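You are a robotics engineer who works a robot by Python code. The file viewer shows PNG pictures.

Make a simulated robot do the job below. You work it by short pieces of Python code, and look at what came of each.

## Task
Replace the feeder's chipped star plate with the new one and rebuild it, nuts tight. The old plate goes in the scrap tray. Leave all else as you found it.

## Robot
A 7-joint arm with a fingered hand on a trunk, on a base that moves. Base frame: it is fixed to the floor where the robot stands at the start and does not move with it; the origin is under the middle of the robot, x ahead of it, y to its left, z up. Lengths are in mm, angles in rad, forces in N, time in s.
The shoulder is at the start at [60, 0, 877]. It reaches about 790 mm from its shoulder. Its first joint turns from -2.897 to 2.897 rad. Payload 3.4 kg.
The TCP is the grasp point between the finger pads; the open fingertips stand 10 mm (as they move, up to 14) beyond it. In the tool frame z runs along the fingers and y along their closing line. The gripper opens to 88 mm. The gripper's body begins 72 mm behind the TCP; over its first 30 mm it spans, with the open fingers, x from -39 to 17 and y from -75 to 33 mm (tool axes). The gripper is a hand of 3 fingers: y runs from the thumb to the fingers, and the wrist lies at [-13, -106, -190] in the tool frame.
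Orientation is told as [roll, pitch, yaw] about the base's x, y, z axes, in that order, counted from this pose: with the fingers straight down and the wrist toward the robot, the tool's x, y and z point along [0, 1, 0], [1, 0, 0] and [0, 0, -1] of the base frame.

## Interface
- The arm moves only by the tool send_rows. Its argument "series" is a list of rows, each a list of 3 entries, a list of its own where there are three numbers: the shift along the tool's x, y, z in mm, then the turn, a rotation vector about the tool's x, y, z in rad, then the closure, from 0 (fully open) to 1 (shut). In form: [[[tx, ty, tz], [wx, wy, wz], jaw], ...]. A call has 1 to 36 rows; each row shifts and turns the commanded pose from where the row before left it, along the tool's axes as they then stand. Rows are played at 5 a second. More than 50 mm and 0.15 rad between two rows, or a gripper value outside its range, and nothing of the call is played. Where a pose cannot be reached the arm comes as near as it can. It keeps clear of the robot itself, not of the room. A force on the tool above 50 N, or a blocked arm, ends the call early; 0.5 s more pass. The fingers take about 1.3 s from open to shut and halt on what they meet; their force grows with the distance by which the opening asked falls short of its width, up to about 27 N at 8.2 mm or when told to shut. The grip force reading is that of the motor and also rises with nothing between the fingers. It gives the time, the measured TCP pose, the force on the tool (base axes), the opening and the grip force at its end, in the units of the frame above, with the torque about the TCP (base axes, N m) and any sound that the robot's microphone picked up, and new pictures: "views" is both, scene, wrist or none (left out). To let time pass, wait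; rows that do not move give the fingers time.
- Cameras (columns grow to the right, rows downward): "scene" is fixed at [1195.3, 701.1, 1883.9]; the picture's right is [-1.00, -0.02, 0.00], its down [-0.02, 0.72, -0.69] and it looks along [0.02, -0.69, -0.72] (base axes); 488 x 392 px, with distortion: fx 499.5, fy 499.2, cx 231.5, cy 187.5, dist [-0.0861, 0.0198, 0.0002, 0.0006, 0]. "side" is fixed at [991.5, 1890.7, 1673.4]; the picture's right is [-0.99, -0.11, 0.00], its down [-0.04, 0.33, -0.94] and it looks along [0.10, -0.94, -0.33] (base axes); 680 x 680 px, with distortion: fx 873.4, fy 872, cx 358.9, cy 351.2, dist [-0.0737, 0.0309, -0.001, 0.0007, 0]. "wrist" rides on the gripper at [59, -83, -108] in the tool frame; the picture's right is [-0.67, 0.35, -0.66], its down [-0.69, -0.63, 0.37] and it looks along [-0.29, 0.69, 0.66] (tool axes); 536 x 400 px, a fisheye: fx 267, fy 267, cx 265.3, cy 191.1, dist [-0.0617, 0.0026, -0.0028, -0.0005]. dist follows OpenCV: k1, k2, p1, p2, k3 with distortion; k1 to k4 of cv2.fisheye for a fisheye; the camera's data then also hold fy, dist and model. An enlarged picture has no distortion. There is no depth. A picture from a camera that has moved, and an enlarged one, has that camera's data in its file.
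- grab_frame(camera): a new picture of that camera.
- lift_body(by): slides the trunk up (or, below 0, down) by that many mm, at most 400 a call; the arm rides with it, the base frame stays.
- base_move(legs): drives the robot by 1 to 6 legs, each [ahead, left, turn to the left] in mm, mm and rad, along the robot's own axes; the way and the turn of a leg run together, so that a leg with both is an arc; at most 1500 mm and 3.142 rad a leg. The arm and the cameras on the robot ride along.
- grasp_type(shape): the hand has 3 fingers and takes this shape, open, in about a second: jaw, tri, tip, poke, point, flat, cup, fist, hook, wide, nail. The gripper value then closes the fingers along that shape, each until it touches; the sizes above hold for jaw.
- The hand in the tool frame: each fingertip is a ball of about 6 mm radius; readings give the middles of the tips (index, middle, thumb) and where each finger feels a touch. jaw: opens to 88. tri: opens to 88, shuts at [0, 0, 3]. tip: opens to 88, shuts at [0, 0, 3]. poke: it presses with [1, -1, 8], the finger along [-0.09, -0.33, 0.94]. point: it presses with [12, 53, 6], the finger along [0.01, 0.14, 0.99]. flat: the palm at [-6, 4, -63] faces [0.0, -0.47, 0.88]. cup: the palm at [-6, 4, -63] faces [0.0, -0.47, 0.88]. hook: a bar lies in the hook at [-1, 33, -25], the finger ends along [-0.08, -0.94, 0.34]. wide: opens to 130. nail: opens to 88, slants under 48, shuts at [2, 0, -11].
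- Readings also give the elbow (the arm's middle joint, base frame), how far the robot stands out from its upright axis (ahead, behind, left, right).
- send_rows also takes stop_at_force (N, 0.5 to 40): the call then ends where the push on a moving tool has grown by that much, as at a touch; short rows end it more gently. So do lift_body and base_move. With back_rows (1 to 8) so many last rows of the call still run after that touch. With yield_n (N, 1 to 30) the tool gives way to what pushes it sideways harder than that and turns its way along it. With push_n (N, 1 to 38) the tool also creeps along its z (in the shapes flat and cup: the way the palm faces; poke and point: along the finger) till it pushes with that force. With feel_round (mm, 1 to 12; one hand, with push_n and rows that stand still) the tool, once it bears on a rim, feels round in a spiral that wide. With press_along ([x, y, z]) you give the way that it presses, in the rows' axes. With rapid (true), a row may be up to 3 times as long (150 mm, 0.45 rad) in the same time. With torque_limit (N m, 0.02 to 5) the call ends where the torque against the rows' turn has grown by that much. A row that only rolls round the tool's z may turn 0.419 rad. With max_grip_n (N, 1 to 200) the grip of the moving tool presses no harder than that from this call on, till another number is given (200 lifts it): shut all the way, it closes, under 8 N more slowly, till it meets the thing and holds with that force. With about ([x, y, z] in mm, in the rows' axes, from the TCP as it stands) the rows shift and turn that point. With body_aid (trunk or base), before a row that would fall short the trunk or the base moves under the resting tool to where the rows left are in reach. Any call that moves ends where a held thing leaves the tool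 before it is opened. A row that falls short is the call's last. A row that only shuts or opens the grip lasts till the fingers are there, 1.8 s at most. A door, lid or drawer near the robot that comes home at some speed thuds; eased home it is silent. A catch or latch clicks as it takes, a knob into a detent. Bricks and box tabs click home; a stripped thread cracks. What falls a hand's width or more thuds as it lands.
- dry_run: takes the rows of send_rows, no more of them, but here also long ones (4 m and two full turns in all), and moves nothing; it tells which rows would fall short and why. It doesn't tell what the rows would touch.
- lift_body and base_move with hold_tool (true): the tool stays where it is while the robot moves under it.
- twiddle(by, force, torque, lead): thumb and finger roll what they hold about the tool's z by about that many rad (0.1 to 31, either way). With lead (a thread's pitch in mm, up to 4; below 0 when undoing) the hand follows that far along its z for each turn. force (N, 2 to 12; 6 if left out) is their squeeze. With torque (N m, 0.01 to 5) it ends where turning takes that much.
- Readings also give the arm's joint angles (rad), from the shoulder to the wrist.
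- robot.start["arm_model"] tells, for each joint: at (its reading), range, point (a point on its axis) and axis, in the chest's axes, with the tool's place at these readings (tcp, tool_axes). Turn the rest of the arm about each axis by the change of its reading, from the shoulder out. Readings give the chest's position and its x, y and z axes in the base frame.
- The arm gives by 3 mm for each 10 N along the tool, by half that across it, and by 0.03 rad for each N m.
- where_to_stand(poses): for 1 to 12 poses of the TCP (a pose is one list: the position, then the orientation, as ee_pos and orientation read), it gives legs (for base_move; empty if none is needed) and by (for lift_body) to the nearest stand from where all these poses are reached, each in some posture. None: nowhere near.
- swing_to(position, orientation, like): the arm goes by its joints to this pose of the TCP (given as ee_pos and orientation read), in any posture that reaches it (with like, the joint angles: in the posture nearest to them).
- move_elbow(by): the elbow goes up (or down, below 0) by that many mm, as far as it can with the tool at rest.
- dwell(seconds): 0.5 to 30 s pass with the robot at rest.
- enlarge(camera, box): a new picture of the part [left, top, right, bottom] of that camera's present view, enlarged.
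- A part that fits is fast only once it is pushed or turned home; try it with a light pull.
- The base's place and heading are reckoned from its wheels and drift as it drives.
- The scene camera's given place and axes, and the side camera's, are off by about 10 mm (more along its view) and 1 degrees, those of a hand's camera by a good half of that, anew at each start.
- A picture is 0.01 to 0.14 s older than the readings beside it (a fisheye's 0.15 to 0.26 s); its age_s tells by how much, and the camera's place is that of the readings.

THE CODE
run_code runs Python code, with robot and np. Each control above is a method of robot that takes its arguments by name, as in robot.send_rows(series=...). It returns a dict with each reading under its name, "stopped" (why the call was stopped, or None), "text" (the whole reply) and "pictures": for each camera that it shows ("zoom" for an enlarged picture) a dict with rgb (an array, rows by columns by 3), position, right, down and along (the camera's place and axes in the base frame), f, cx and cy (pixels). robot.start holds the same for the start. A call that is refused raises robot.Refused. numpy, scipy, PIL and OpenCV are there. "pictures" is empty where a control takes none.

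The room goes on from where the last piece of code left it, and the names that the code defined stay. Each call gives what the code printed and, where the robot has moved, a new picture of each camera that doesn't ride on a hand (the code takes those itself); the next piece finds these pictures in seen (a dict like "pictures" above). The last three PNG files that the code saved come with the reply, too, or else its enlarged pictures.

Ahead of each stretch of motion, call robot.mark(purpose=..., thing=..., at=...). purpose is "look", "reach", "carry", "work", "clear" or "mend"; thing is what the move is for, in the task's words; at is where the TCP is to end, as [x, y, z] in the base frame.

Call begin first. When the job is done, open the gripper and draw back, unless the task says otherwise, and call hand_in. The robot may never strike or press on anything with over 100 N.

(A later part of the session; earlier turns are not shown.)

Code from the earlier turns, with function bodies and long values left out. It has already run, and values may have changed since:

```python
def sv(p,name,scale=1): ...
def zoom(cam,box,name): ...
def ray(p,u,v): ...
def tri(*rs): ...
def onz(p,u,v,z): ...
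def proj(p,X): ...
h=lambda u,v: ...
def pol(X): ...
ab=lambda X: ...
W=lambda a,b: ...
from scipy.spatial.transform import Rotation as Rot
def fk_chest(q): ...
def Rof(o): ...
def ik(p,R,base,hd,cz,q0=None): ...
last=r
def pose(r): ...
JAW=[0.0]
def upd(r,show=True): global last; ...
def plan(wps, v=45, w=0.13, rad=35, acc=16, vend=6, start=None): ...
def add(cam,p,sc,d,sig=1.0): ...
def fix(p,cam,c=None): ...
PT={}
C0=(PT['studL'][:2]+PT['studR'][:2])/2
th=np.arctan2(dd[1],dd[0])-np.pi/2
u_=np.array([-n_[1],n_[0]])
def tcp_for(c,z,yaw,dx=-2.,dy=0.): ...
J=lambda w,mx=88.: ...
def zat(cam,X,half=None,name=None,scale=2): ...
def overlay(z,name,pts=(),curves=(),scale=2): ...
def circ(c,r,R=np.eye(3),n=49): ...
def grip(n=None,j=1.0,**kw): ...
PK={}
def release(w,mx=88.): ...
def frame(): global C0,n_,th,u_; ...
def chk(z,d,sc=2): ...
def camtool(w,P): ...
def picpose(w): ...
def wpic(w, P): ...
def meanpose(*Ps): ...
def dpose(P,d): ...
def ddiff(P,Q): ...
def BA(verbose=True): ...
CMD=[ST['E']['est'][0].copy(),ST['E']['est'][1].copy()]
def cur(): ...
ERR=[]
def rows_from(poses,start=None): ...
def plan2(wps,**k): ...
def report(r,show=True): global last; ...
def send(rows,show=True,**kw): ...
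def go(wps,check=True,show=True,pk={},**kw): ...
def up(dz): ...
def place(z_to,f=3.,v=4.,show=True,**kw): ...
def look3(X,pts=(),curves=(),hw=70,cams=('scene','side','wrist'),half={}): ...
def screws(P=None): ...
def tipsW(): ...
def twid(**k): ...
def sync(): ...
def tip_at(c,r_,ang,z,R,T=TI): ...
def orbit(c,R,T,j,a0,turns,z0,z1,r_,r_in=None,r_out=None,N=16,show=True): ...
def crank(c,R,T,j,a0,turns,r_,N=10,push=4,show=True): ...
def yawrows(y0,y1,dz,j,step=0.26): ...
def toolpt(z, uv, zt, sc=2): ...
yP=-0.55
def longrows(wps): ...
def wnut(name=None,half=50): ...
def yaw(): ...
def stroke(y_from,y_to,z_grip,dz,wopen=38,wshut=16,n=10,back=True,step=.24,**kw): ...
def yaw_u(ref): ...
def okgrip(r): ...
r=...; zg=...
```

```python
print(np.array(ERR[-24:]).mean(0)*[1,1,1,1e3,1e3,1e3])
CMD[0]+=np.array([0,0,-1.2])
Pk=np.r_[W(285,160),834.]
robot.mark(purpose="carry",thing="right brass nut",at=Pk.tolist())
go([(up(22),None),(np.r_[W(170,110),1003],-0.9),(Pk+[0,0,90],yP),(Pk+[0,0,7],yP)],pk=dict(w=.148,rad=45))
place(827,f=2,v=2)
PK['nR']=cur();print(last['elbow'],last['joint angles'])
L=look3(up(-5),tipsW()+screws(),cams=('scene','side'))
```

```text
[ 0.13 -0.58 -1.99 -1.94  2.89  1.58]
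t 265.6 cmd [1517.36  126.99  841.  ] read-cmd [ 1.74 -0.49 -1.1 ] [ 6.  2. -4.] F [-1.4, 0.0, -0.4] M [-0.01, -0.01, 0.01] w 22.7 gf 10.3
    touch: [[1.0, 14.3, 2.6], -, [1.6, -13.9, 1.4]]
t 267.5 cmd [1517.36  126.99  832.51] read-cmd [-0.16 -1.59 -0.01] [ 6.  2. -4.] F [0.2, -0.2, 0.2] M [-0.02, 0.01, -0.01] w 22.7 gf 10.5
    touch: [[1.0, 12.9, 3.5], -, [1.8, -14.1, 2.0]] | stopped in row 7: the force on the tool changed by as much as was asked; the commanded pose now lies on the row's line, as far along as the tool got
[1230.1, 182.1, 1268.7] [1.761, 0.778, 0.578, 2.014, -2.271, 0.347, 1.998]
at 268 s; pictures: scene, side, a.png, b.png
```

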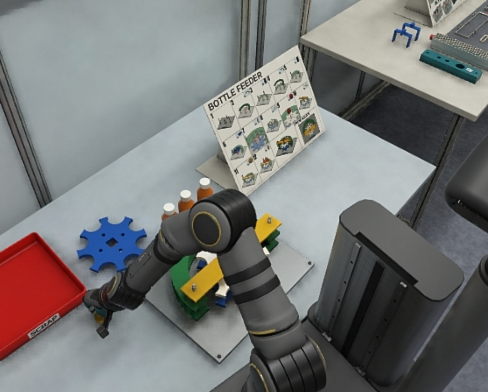

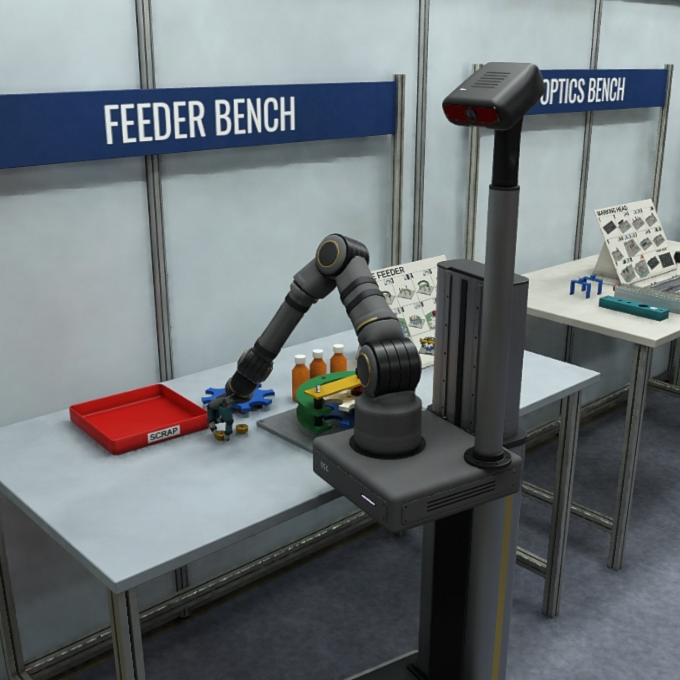

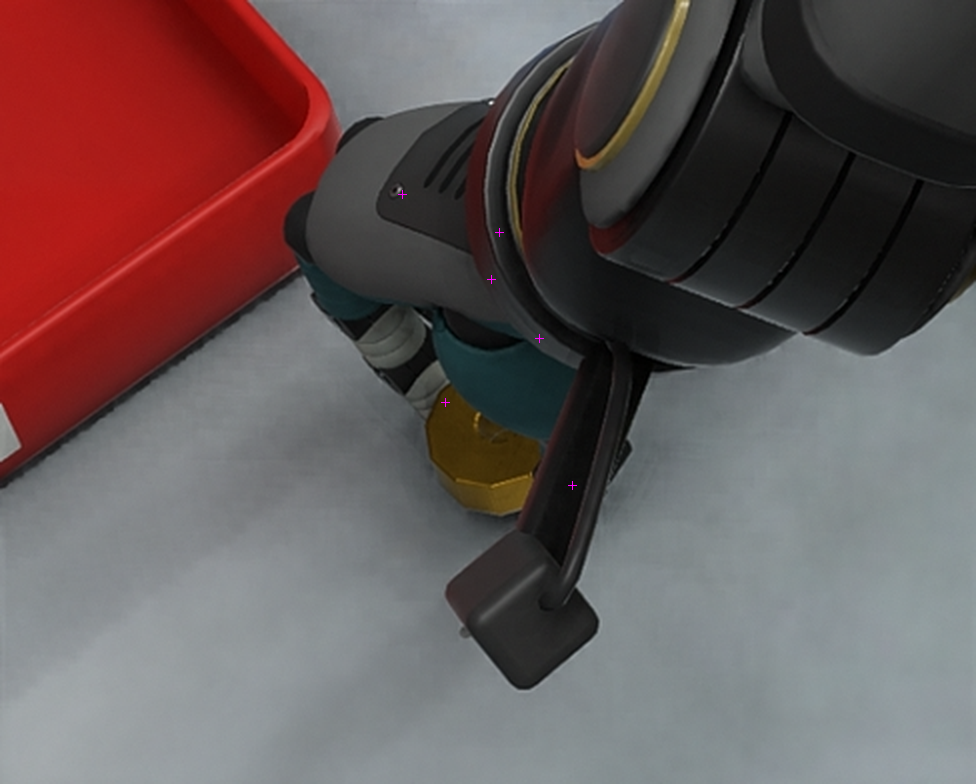

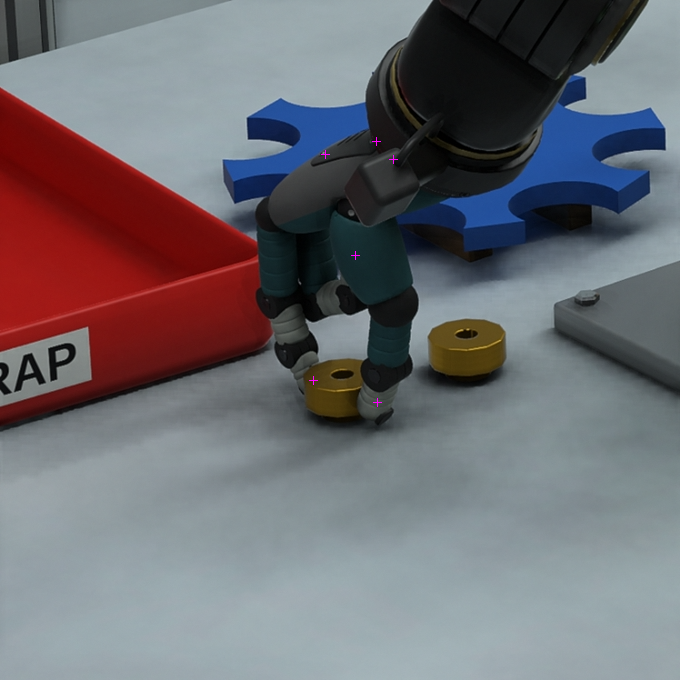

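```python
def shape(s):
    r=robot.grasp_type(shape=s);JAW[0]=0;report(r,False);print('shape',s,r['gripper_width'],r['fingertips']);return r
def blend(g=.35):
    e=ddiff(pose(last),cur());P=dpose(cur(),e*np.array([g,g,g,g*.5,g*.5,g*.5]));CMD[0],CMD[1]=P
robot.mark(purpose="clear",thing="right brass nut",at=up(60).tolist())
release(42)
yB=-0.45
KB=tcp_for([1211.7,11.4],964,yB)
robot.mark(purpose="reach",thing="bridge",at=KB.tolist())
go([(up(60),yP),(np.r_[W(210,110),1012],yP),(KB+[0,0,52],yB),(KB+[0,0,36],yB)],pk=dict(rad=40))
shape('jaw');print(last['joint angles'],last['elbow'])
L=look3(KB,tipsW()+screws()+[PT['knob']],[circ(PT['knob'],10.5)],cams=('scene','wrist'),hw=70)
```

```text
t 272.5 cmd [1212.57   13.2  1000.  ] read-cmd [-0.37  1.5  -1.4 ] [ 4.  0. -7.] F [-0.2, 0.0, -0.5] M [-0.03, -0.03, 0.0] w 42.2 gf 0.1
shape jaw 81.9 [[4.8, 50.1, 2.1], [-8.7, 45.1, 4.2], [-0.2, -49.6, 0.7]]
[1.244, 0.075, -1.045, 2.231, -2.187, -0.82, 1.353] [1134.1, 308.1, 1360.9]
at 274 s; pictures: scene, side, a.png, b.png
```

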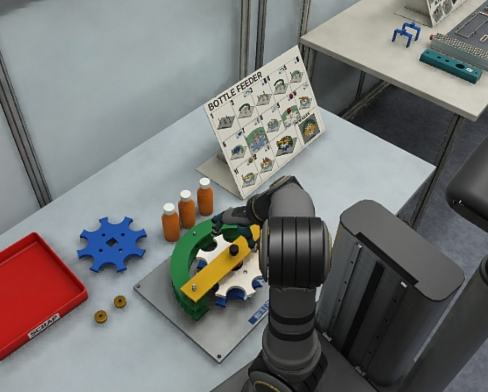

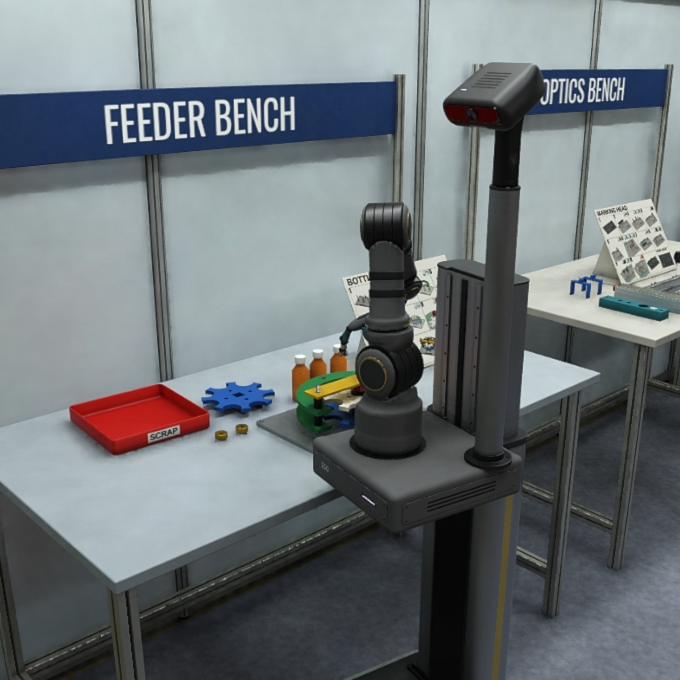

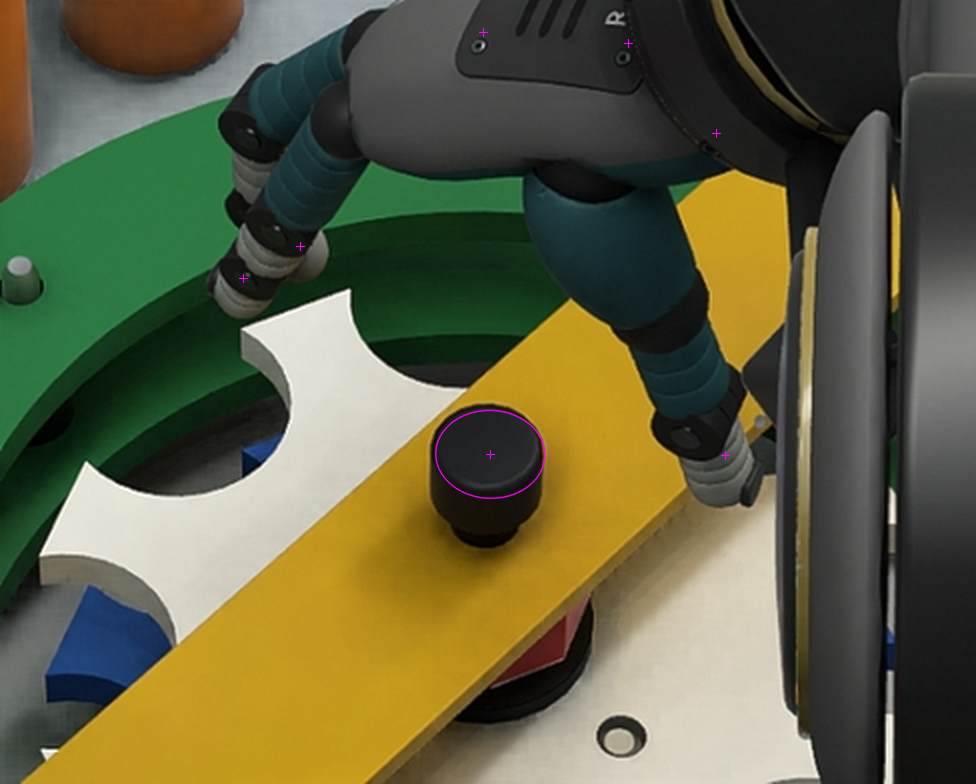

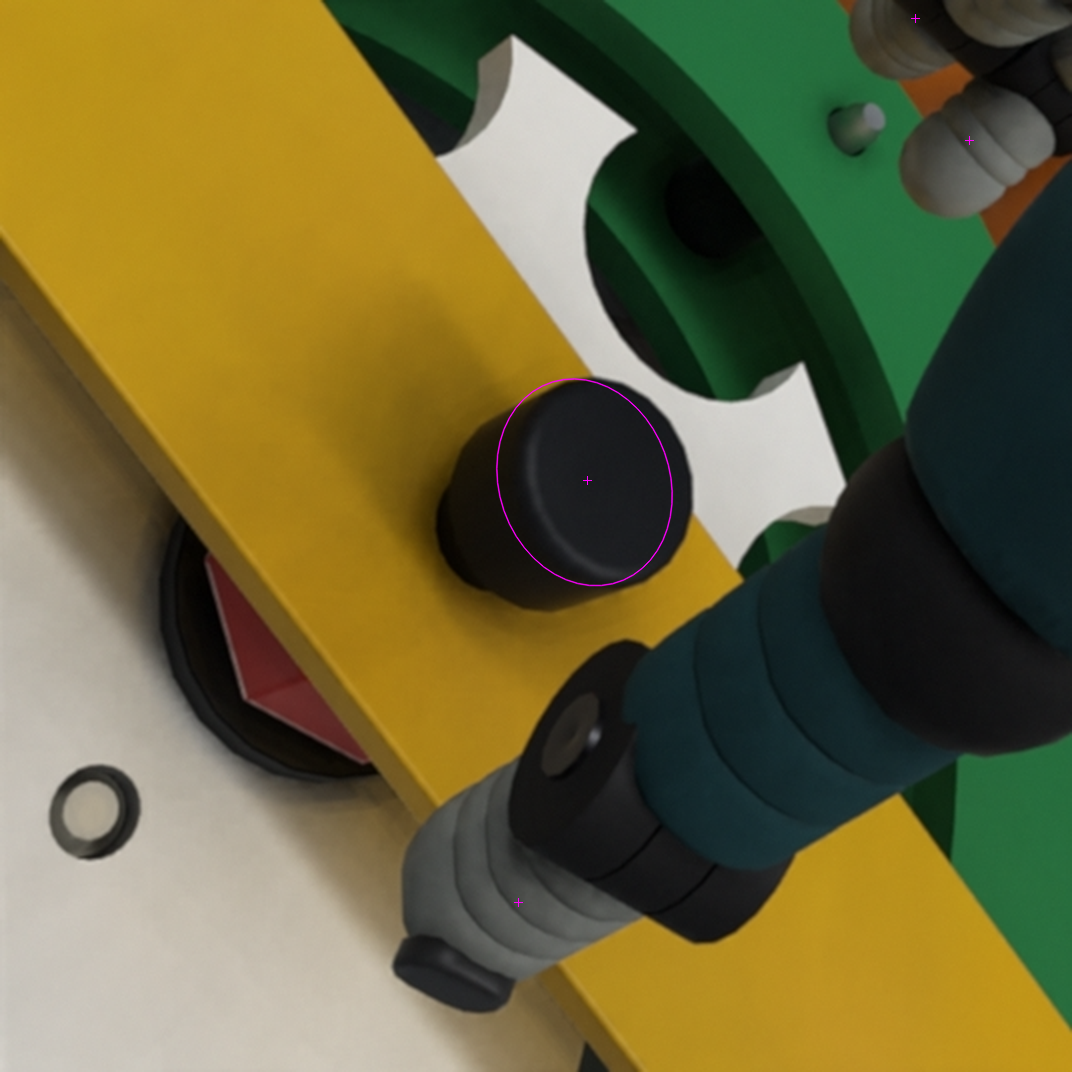

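```python
def sync(w=(1,1,0.6),show=True):
    pic=picpose(robot.grab_frame(camera='wrist')['pictures']['wrist']);c=cur()
    e1=ddiff(pose(last),c);e2=ddiff(pic,c);e=(w[0]*e1+w[1]*e2)/sum(w)
    if show: print('sync',e1*[1,1,1,1e3,1e3,1e3],e2*[1,1,1,1e3,1e3,1e3])
    CMD[0],CMD[1]=dpose(c,e)
sync((1,1,.2))
KB=tcp_for([1212.0,11.0],964.3,yB)
go([(KB+[0,0,14],yB,J(44)),(KB,yB,J(36))],pk=dict(v=14))
grip(12);G_br=cur()
wb0=zoom('wrist',[10,0,410,400],'a.png')
robot.mark(purpose="carry",thing="bridge",at=[*W(505,50),848])
r=place(996,f=6,v=4)
wb1=robot.grab_frame(camera='wrist')['pictures']['wrist'];sv(wb1,'b.png',2)
sC=zat('scene',[1250,60,985],half=70,name='c.png')
```

```text
sync [  0.63   0.1   -1.9    1.8   -0.88 -10.  ] [ 0.88  1.64 -3.62  2.12  0.62 -7.77]
t 274.9 cmd [1212.87   12.8   964.3 ] read-cmd [-0.47 -1.4   1.9 ] [ 1. -2. -1.] F [-0.1, -0.8, -0.3] M [0.01, 0.01, 0.03] w 37.9 gf 0.1
t 277.1 cmd [1212.87   12.8   964.3 ] read-cmd [ 0.03 -1.6   2.4 ] [ 2.  0. -1.] F [-1.8, 0.8, -0.3] M [0.04, 0.04, -0.03] w 14.5 gf 11.9
    mean force: [-0.29, 0.29, 0.1] | touch: [[4.3, 8.5, 4.2], [-7.5, 8.7, 3.0], [-0.7, -10.7, 3.1]]
   tips [[5.1, 12.9, 4.2], [-8.7, 13.1, 3.9], [-0.2, -14.2, 2.1]]
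t 279.1 cmd [1212.87   12.8   996.  ] read-cmd [ 1.33 -2.1   0.5 ] [ 2.  0. -3.] F [-1.0, -2.8, -3.3] M [0.0, 0.0, -0.01] w 14.1 gf 12.3
    touch: [[3.1, 9.3, 3.3], [-6.8, 10.5, 2.6], [-0.7, -9.9, 3.8]]
at 279 s; pictures: scene, side, a.png, b.png, c.png
```

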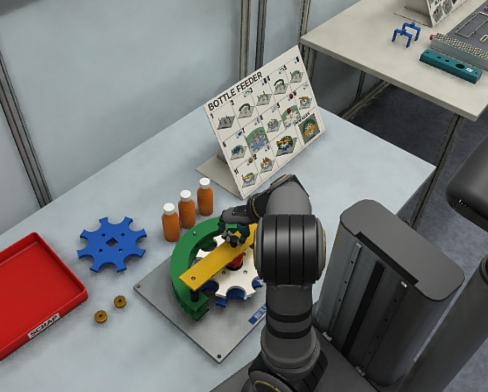

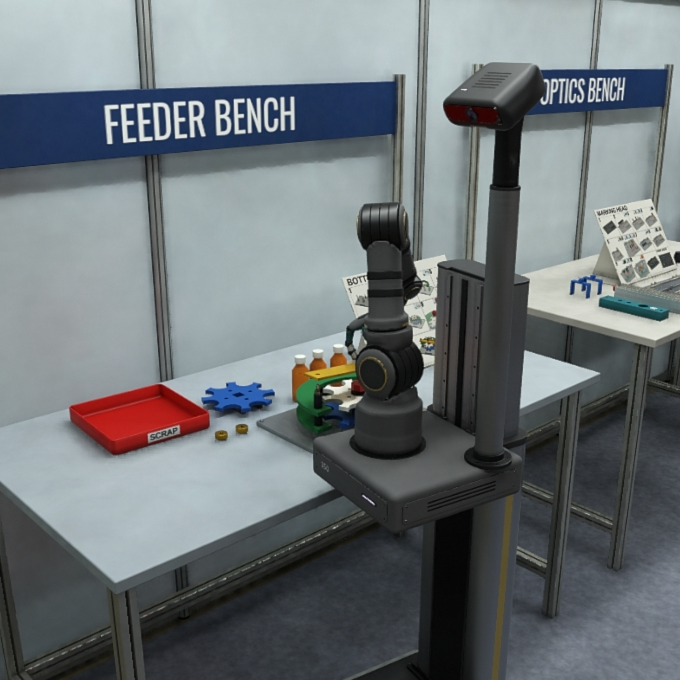

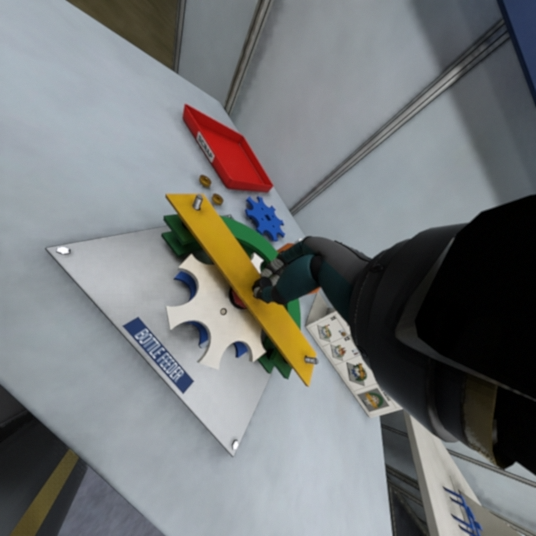

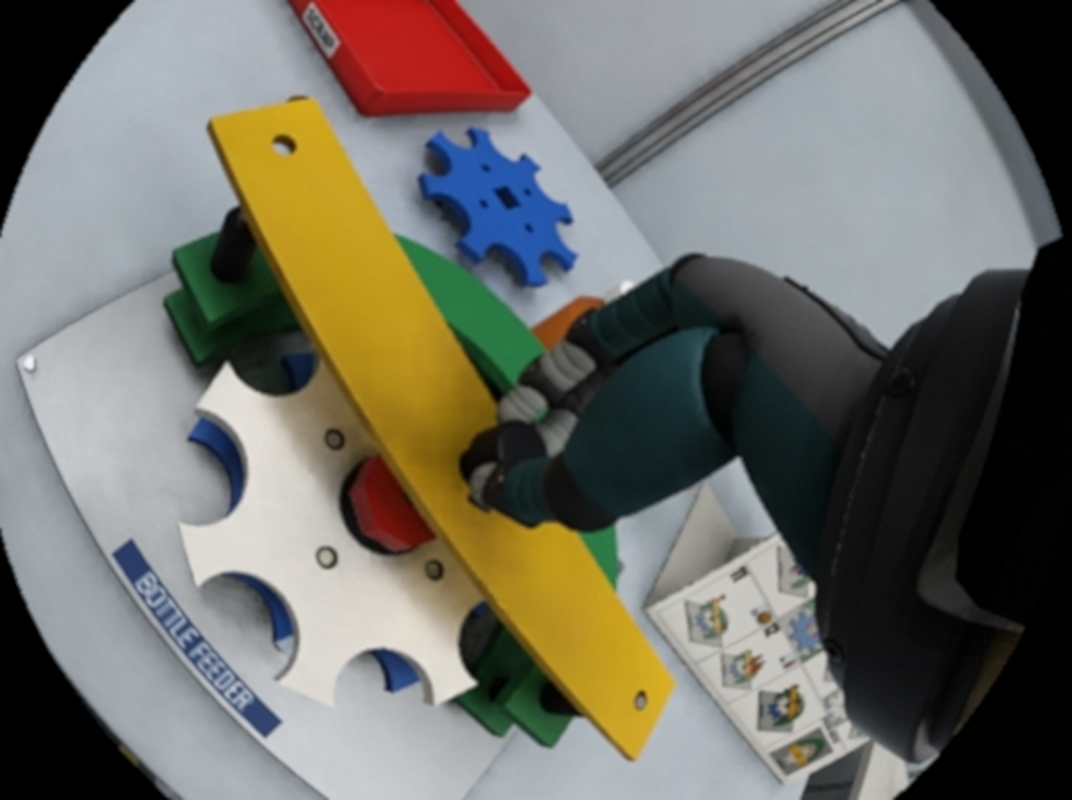

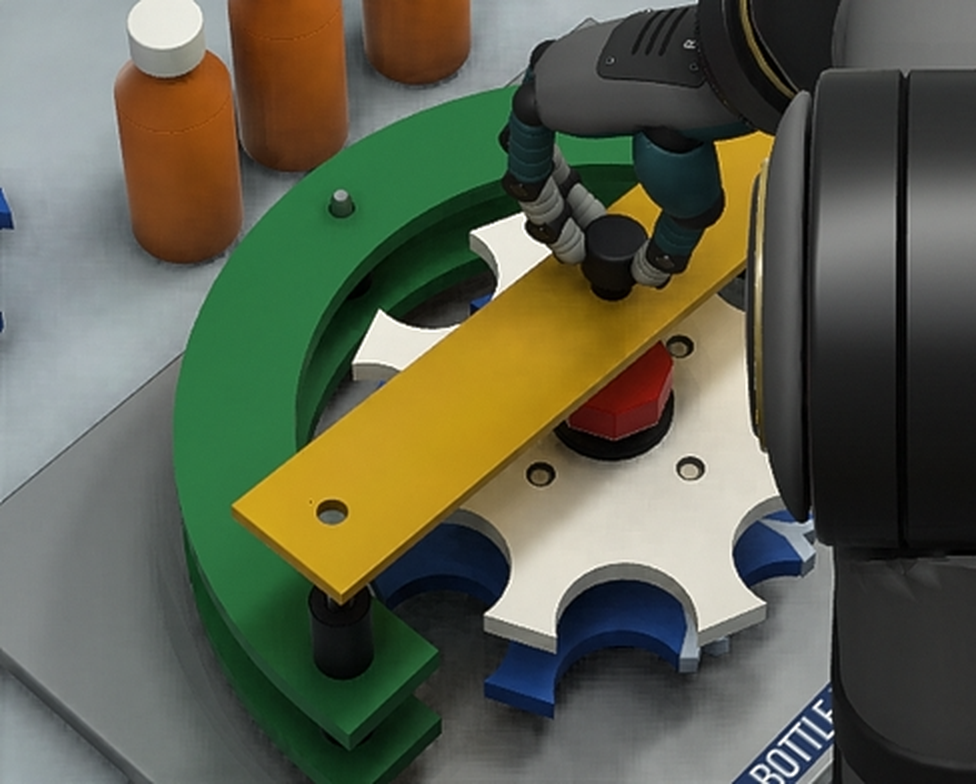

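```python
print(last['text'])
wz=zoom('wrist',[270,310,360,400],'a.png');sv(wz,'a.png',2)
P=meanpose(cur(),pose(last),picpose(wb1));wq=fix(wpic(wb1,P),'wrist')
X=tri(ray(wq,*h(284,144)),ray(fix(sC,'scene'),*h(332,512)));print(X,ab(X[0]))
o,d=ray(wq,*h(641,700))
for z in (960,965,970,975,980): Y=o+d*(z-o[2])/d[2];print(z,ab(Y),np.linalg.norm(Y-X[0]))
```

```text
time: 279.1
ee_pos: [1214.2, 10.7, 996.5]
orientation: [0.002, 0.001, -0.453]
ft_force: [-1.0, -2.8, -3.3]
moment: [0.0, 0.0, -0.01]
gripper_width: 14.1
gripper_force: 12.3
shape: jaw
fingertips: [[5.6, 12.1, 3.0], [-8.7, 13.1, 3.9], [-0.4, -14.0, 3.4]]
touch: [[3.1, 9.3, 3.3], [-6.8, 10.5, 2.6], [-0.7, -9.9, 3.8]]
joint angles: [1.243, 0.105, -1.058, 2.215, -2.164, -0.843, 1.332]
elbow: [1139.6, 308.2, 1358.9]
joints allow a turn about the tool's z of: [0.524, -5.061]
trunk travel left (down, up): [-576.0, 14.0]
robot x, y, heading: [1070.6, 316.5, 0.691]
stands out: [272.0, 274.0, 280.0, 375.0]
chest position: [1068.8, 314.4, 1102.1]
chest axes: [[0.7698, 0.6383, 0.0017], [-0.6383, 0.7698, 0.0001], [-0.0012, -0.0011, 1.0]]
(array([1295.57,  110.09,  986.6 ]), [0.41, 0.41]) [129.85   0.61]
960 [-131.44    4.05] 262.66219459373815
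965 [-126.08    0.52] 256.83563173140004
970 [-120.72   -3.  ] 251.13752421646305
975 [-115.35   -6.53] 245.5768138422689
980 [-109.99  -10.05] 240.1630446361491
at 279 s; pictures: a.png
```

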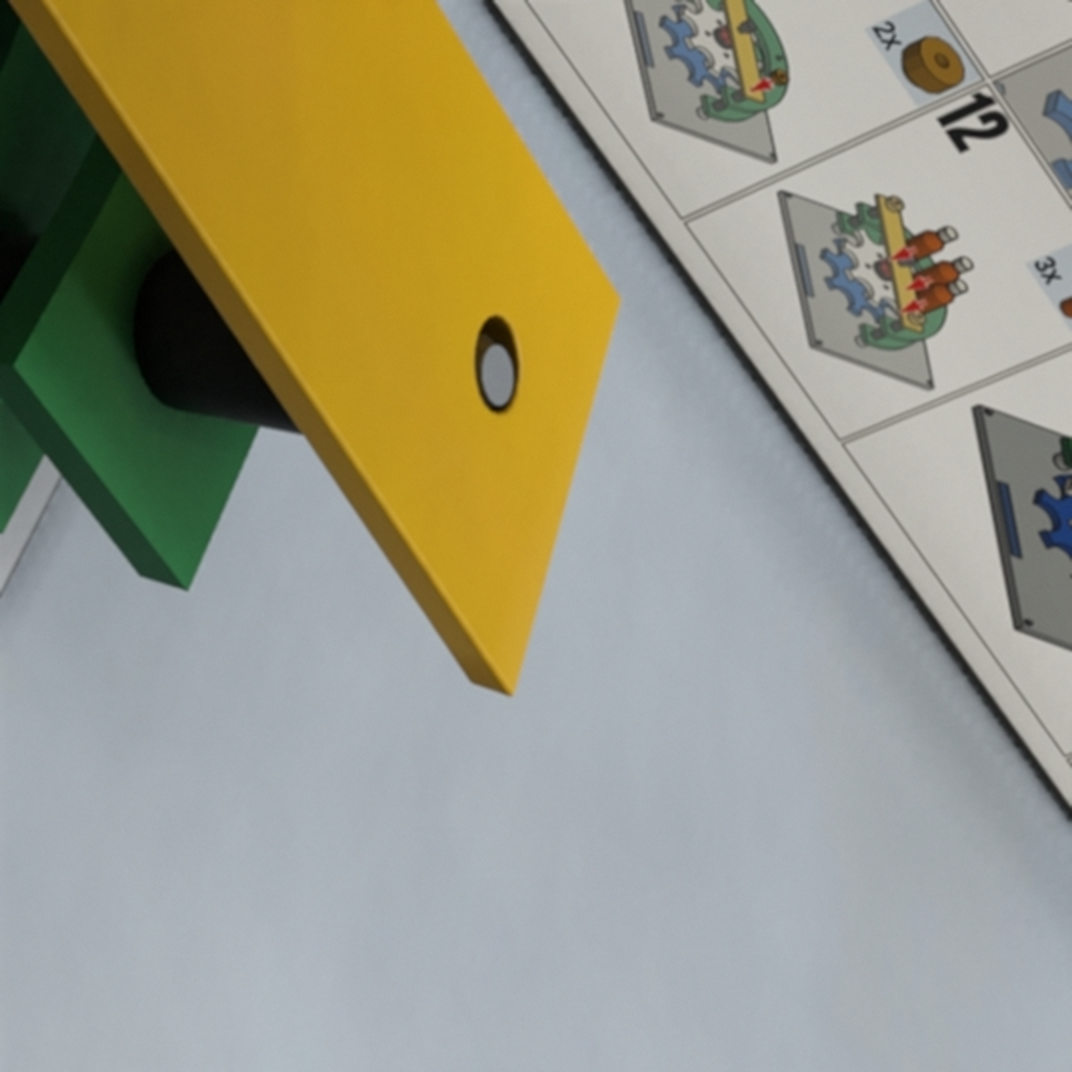

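```python
go([(up(2)+np.r_[-2.0*u_,0],None),(up(26)+np.r_[-2.5*u_,0],None)],pk=dict(v=5,rad=1),stop_at_force=7)
wb1=robot.grab_frame(camera='wrist')['pictures']['wrist'];sv(wb1,'b.png',2)
sC=zat('scene',[1250,60,1005],half=70,name='c.png')
```

```text
t 280.8 cmd [1211.27   10.88 1022.  ] read-cmd [ 0.13 -2.28  2.5 ] [ 1. -2. -1.] F [0.1, 0.7, -2.1] M [0.01, 0.0, -0.01] w 14.1 gf 11.8
    touch: [[4.5, 10.1, 3.2], [-7.2, 9.8, 3.8], [-0.3, -9.4, 3.0]]
at 281 s; pictures: scene, side, b.png, c.png
```

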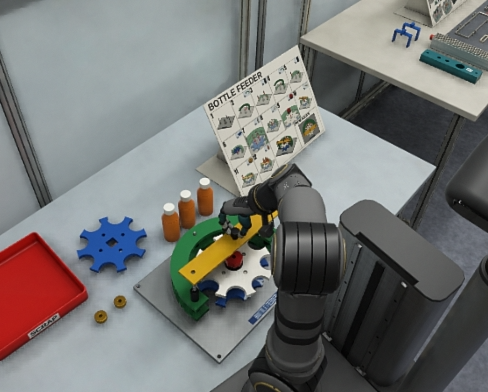

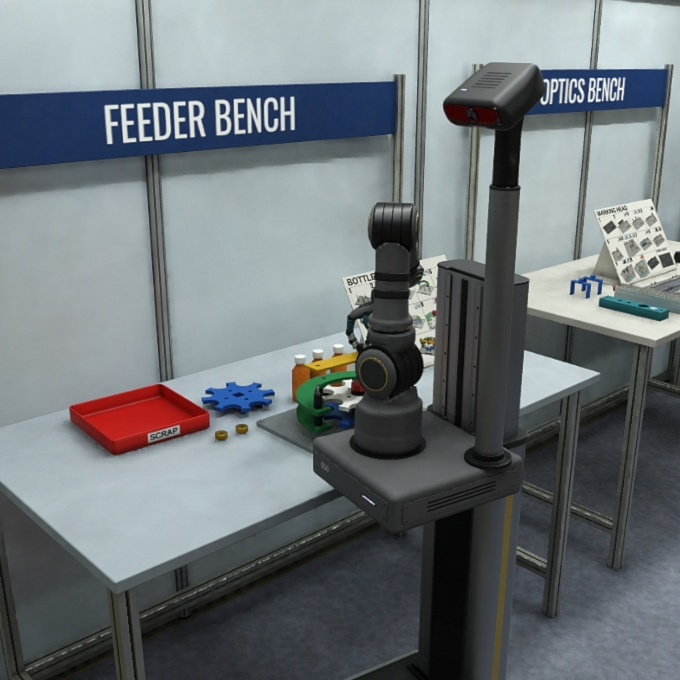

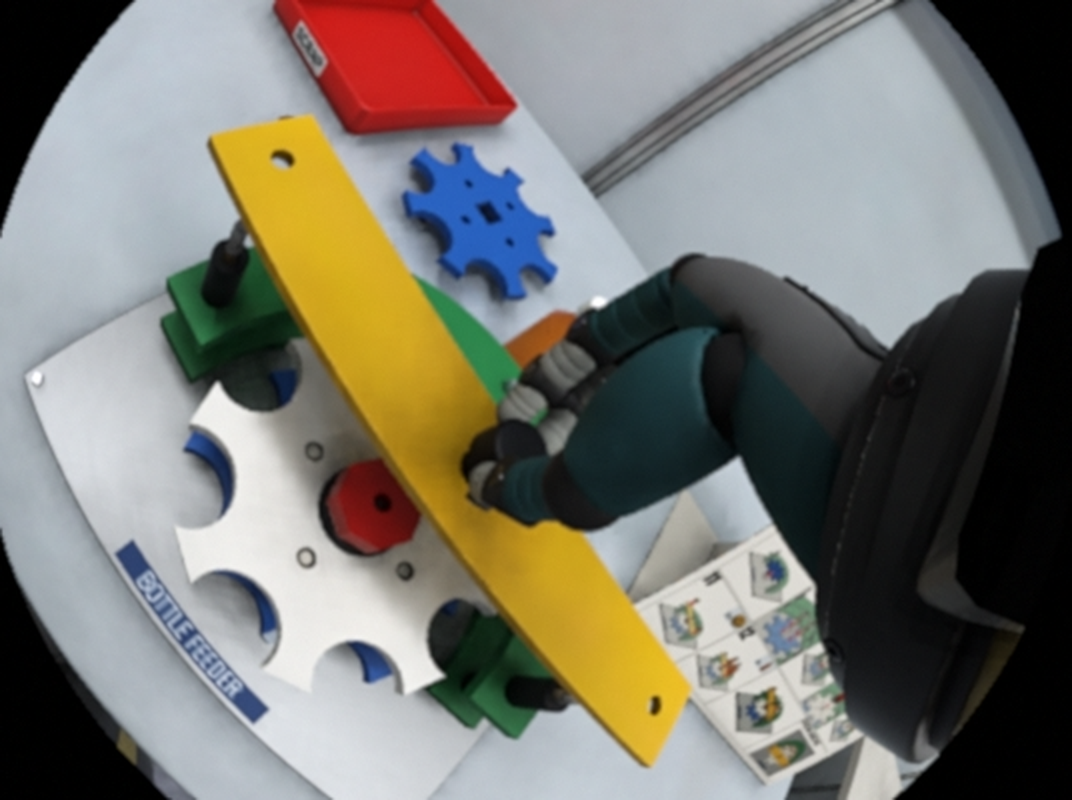

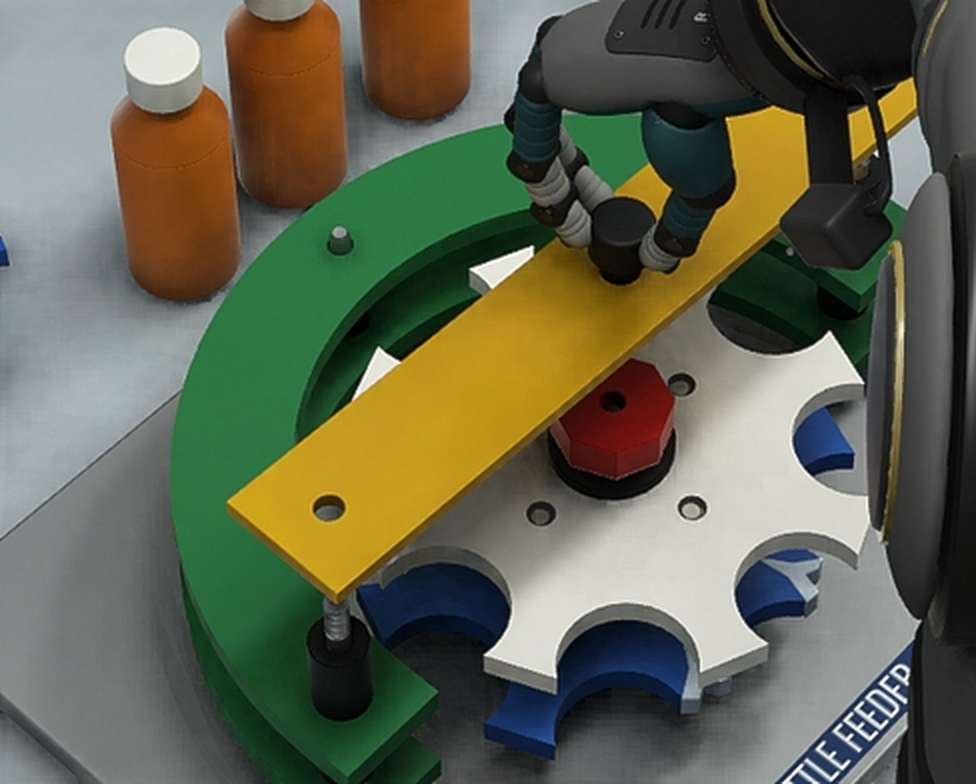

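```python
blend()
yb2=0.45
Pk=np.r_[W(505,50),849.]
go([(np.r_[W(250,70),1022],0.),(np.r_[W(470,55),985],yb2),(Pk+[0,0,60],yb2),(Pk+[0,0,14],yb2)],pk=dict(rad=50,v=40))
place(842,f=4,v=2.5)
PK['br']=cur();print(last['elbow'],last['joint angles'])
wb2=robot.grab_frame(camera='wrist')['pictures']['wrist'];sv(wb2,'b.png',2)
dC=zat('side',Pk,half=85,name='c.png',scale=1)
```

```text
t 285.5 cmd [1573.97  366.36  863.  ] read-cmd [-2.17 -0.66  0.7 ] [ 2. -4.  4.] F [0.3, 1.1, -2.3] M [0.01, 0.0, 0.0] w 14.2 gf 11.8
    touch: [[4.2, 10.3, 3.6], [-7.6, 10.0, 3.0], [0.0, -9.4, 2.9]]
t 287.9 cmd [1573.97  366.36  847.6 ] read-cmd [-2.97 -0.06 -0.  ] [ 2. -4.  4.] F [0.3, -0.5, -0.1] M [-0.01, -0.03, -0.02] w 14.9 gf 11.5
    touch: [[4.0, 9.2, 2.5], [-8.0, 10.2, 3.2], [-0.5, -10.2, 3.2]] | stopped in row 9: the force on the tool changed by as much as was asked; the commanded pose now lies on the row's line, as far along as the tool got
[1298.9, 339.9, 1288.9] [0.733, 0.646, -0.089, 1.977, -1.417, -0.38, 0.967]
at 288 s; pictures: scene, side, b.png, c.png
```

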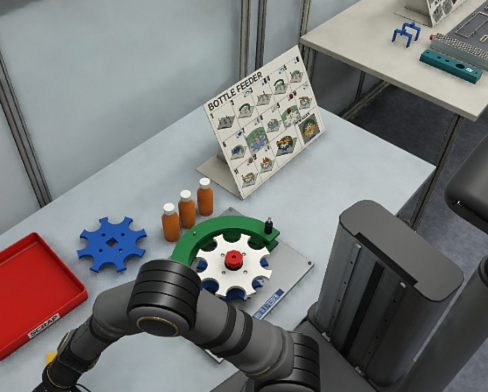

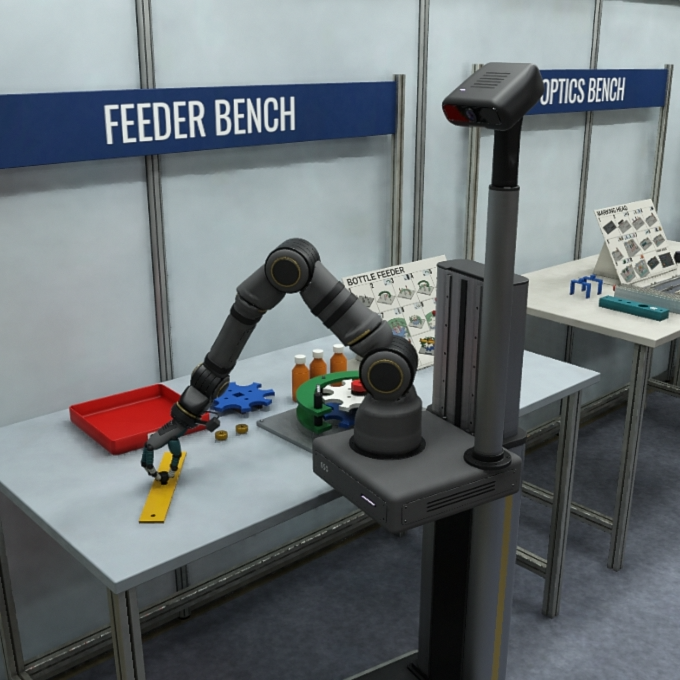

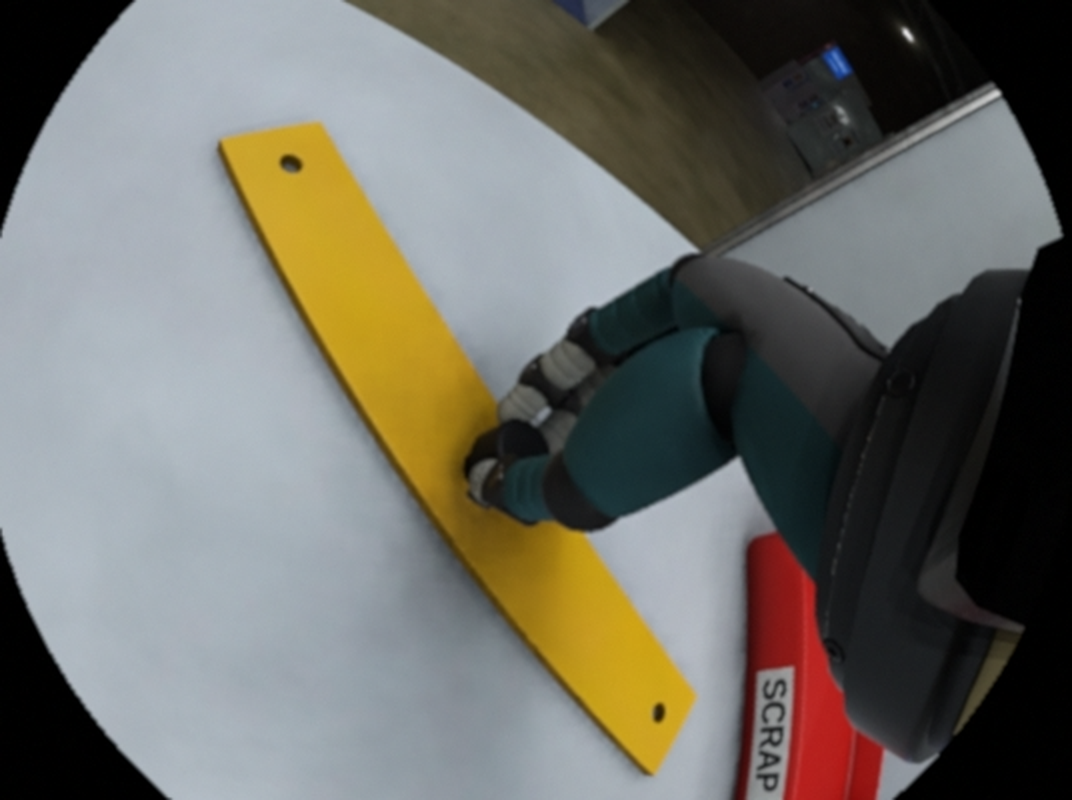

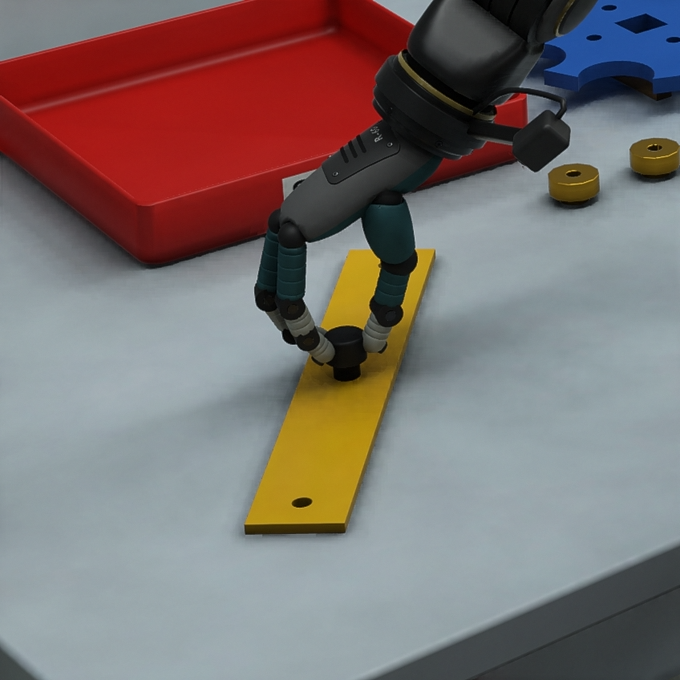

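```python
PK['br_read']=meanpose(pose(last),picpose(wb2))
CC=np.r_[C0,0]
sH=zat('scene',CC+[0,0,915],half=44);dH=zat('side',CC+[0,0,915],half=35)
def plate_curves(c,z,ang,R=np.eye(3)):
    cs=[]
    for k in range(8):
        a=ang+k*np.pi/4;t=np.linspace(-1.5,1.5,15)*1.075+np.pi
        loc=np.stack([86+24*np.cos(t),24*np.sin(t),0*t],1)@Rot.from_euler('z',a).as_matrix().T
        cs.append(np.r_[c[:2],z]+loc@R.T)
    for k in range(4):
        a=ang+k*np.pi/2;cs.append(np.r_[c[:2],z]+circ([36*np.cos(a),36*np.sin(a),0],5)@R.T)
    cs.append(np.r_[c[:2],z]+np.array([[17.5*np.cos(ang+np.pi/4+k*np.pi/2),17.5*np.sin(ang+np.pi/4+k*np.pi/2),0] for k in range(5)])@R.T)
    return cs
overlay(sH,'a.png',[],plate_curves(C0,905.5,th)+[circ(CC+[0,0,935],4)])
overlay(dH,'b.png',[],[circ(CC+[0,0,z],20) for z in (935,920)],scale=1)
```

```text
at 288 s; pictures: a.png, b.png
```

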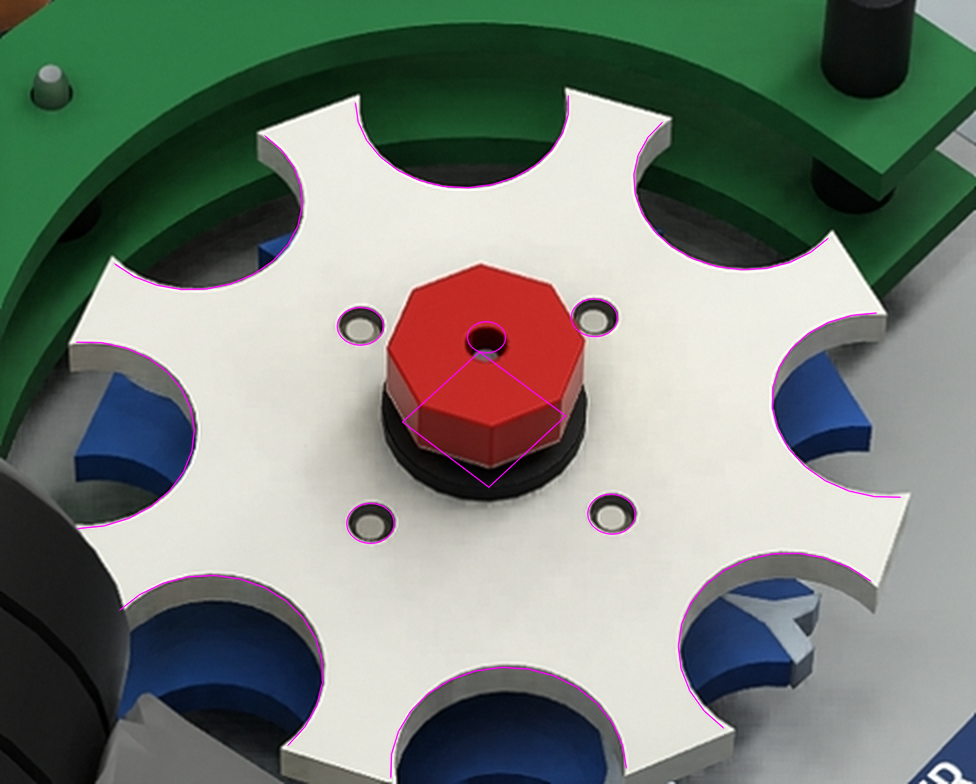

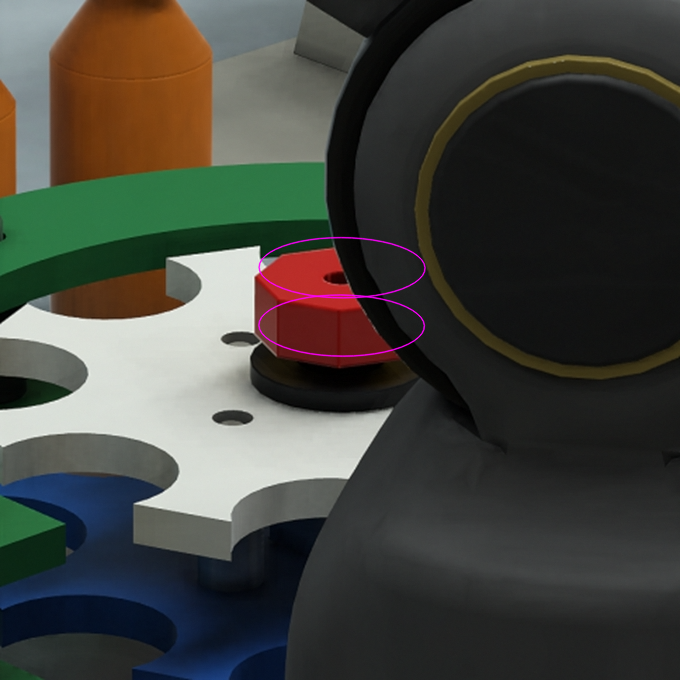

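```python
sq=fix(sH,'scene')
V=np.array([onz(sq,*h(*px),933) for px in [(481,264),(551,285),(584,341),(563,402),(493,426),(420,408),(387,351),(410,290)]])
cH=V.mean(0);ang=np.degrees(np.arctan2(V[:,1]-cH[1],V[:,0]-cH[0]));print(cH,ang%45,np.hypot(*(V-cH)[:,:2].T))
HB=np.r_[C0,929.]
yf=np.radians((ang%45).mean()+22.5)
for y0 in (yf-5*np.pi/4-np.pi/4*k for k in (0,1,2)):
  pass
for y0 in (yf-np.pi/4*k for k in (1,0,5,6,7)):
    y1=y0+3*np.pi/4;ym=y0+np.pi/2 if y0<-2 else y0
    rows=longrows([(up(170),yb2,.5),(HB+[0,0,80],(yb2+ym)/2,.5),(HB+[0,0,50],ym,.5),(HB,ym,.5)])+yawrows(ym,y1,0,1.,step=.4)+yawrows(y1,y0,0,1.,step=.4)+yawrows(y0,y1,0,1.,step=.4)
    print(round(y0,2),round(y1,2),robot.dry_run(series=rows[:36])['text'].split('fingertips')[0])
```

```text
[1211.78   11.57  933.  ] [4.78 5.8  5.68 5.25 5.81 6.31 6.55 5.63] [21.19 21.   20.66 21.44 20.5  21.21 20.9  21.46]
-0.29 2.06 every row is in reach

0.49 2.85 every row is in reach

-3.43 -1.08 every row is in reach

-4.22 -1.86 would fall short: row 3, 4, 5, 6, 8, 9, 10, 11, 12, 13, 14, 15, 16, 17, 18, 19, 20 (row 3: joint 7 at its end (1 is at the shoulder); short by 12.0 mm and 0.611 rad; another posture of the arm reaches the last pose; with body_aid the robot looks for a place from which the rows are in reach)

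-5.01 -2.65 would fall short: row 2, 3, 4, 5, 6, 7, 8, 9, 10, 11, 12, 13 (row 2: joint 4 at its end (1 is at the shoulder); short by 224.0 mm and 0.855 rad; another posture of the arm reaches the last pose; with body_aid the robot looks for a place from which the rows are in reach)
at 288 s; pictures: scene, side
```

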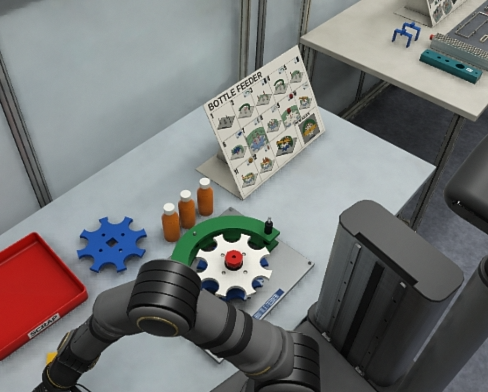

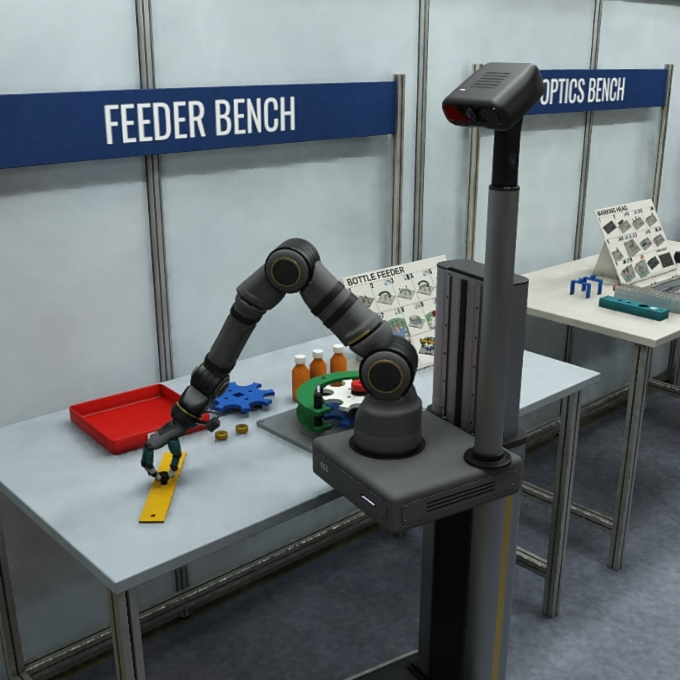

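```python
robot.mark(purpose="clear",thing="bridge",at=up(60).tolist())
release(40)
CMD[0]+=np.array([-1.2,0,0])
y0=float(yf-np.pi/4);HB=np.r_[C0,928.7]
robot.mark(purpose="reach",thing="red hub nut",at=HB.tolist())
go([(up(70),yb2),(np.r_[W(250,60),1000],0.,J(56)),(HB+[0,0,68],y0,J(56)),(HB+[0,0,22],y0,J(56))],pk=dict(rad=45))
sync()
go([(HB,y0,J(54))],pk=dict(v=12))
print(last['joint angles'],last['elbow'])
L=look3(HB,tipsW()+screws(),[circ(np.r_[C0,933],4.2)],cams=('scene','wrist'),hw=60)
```

```text
t 293.9 cmd [1211.86   10.82  950.7 ] read-cmd [1.24 0.08 0.2 ] [-1.  1.  8.] F [-0.1, 0.5, -0.1] M [-0.03, 0.01, 0.0] w 56.2 gf 0.0
sync [ 1.24  0.08  0.2  -0.67  1.24  7.74] [ 2.25 -0.26  0.6  -0.1   1.73  7.43]
t 294.8 cmd [1211.86   10.82  928.7 ] read-cmd [-0.46 -0.42  0.7 ] [ 1. -1. -1.] F [0.1, -0.1, 0.2] M [-0.02, 0.01, -0.01] w 55.3 gf 0.1
[1.504, 0.415, -0.848, 2.19, -1.869, -0.988, 0.909] [1183.0, 244.9, 1331.9]
at 295 s; pictures: scene, side, a.png, b.png
```

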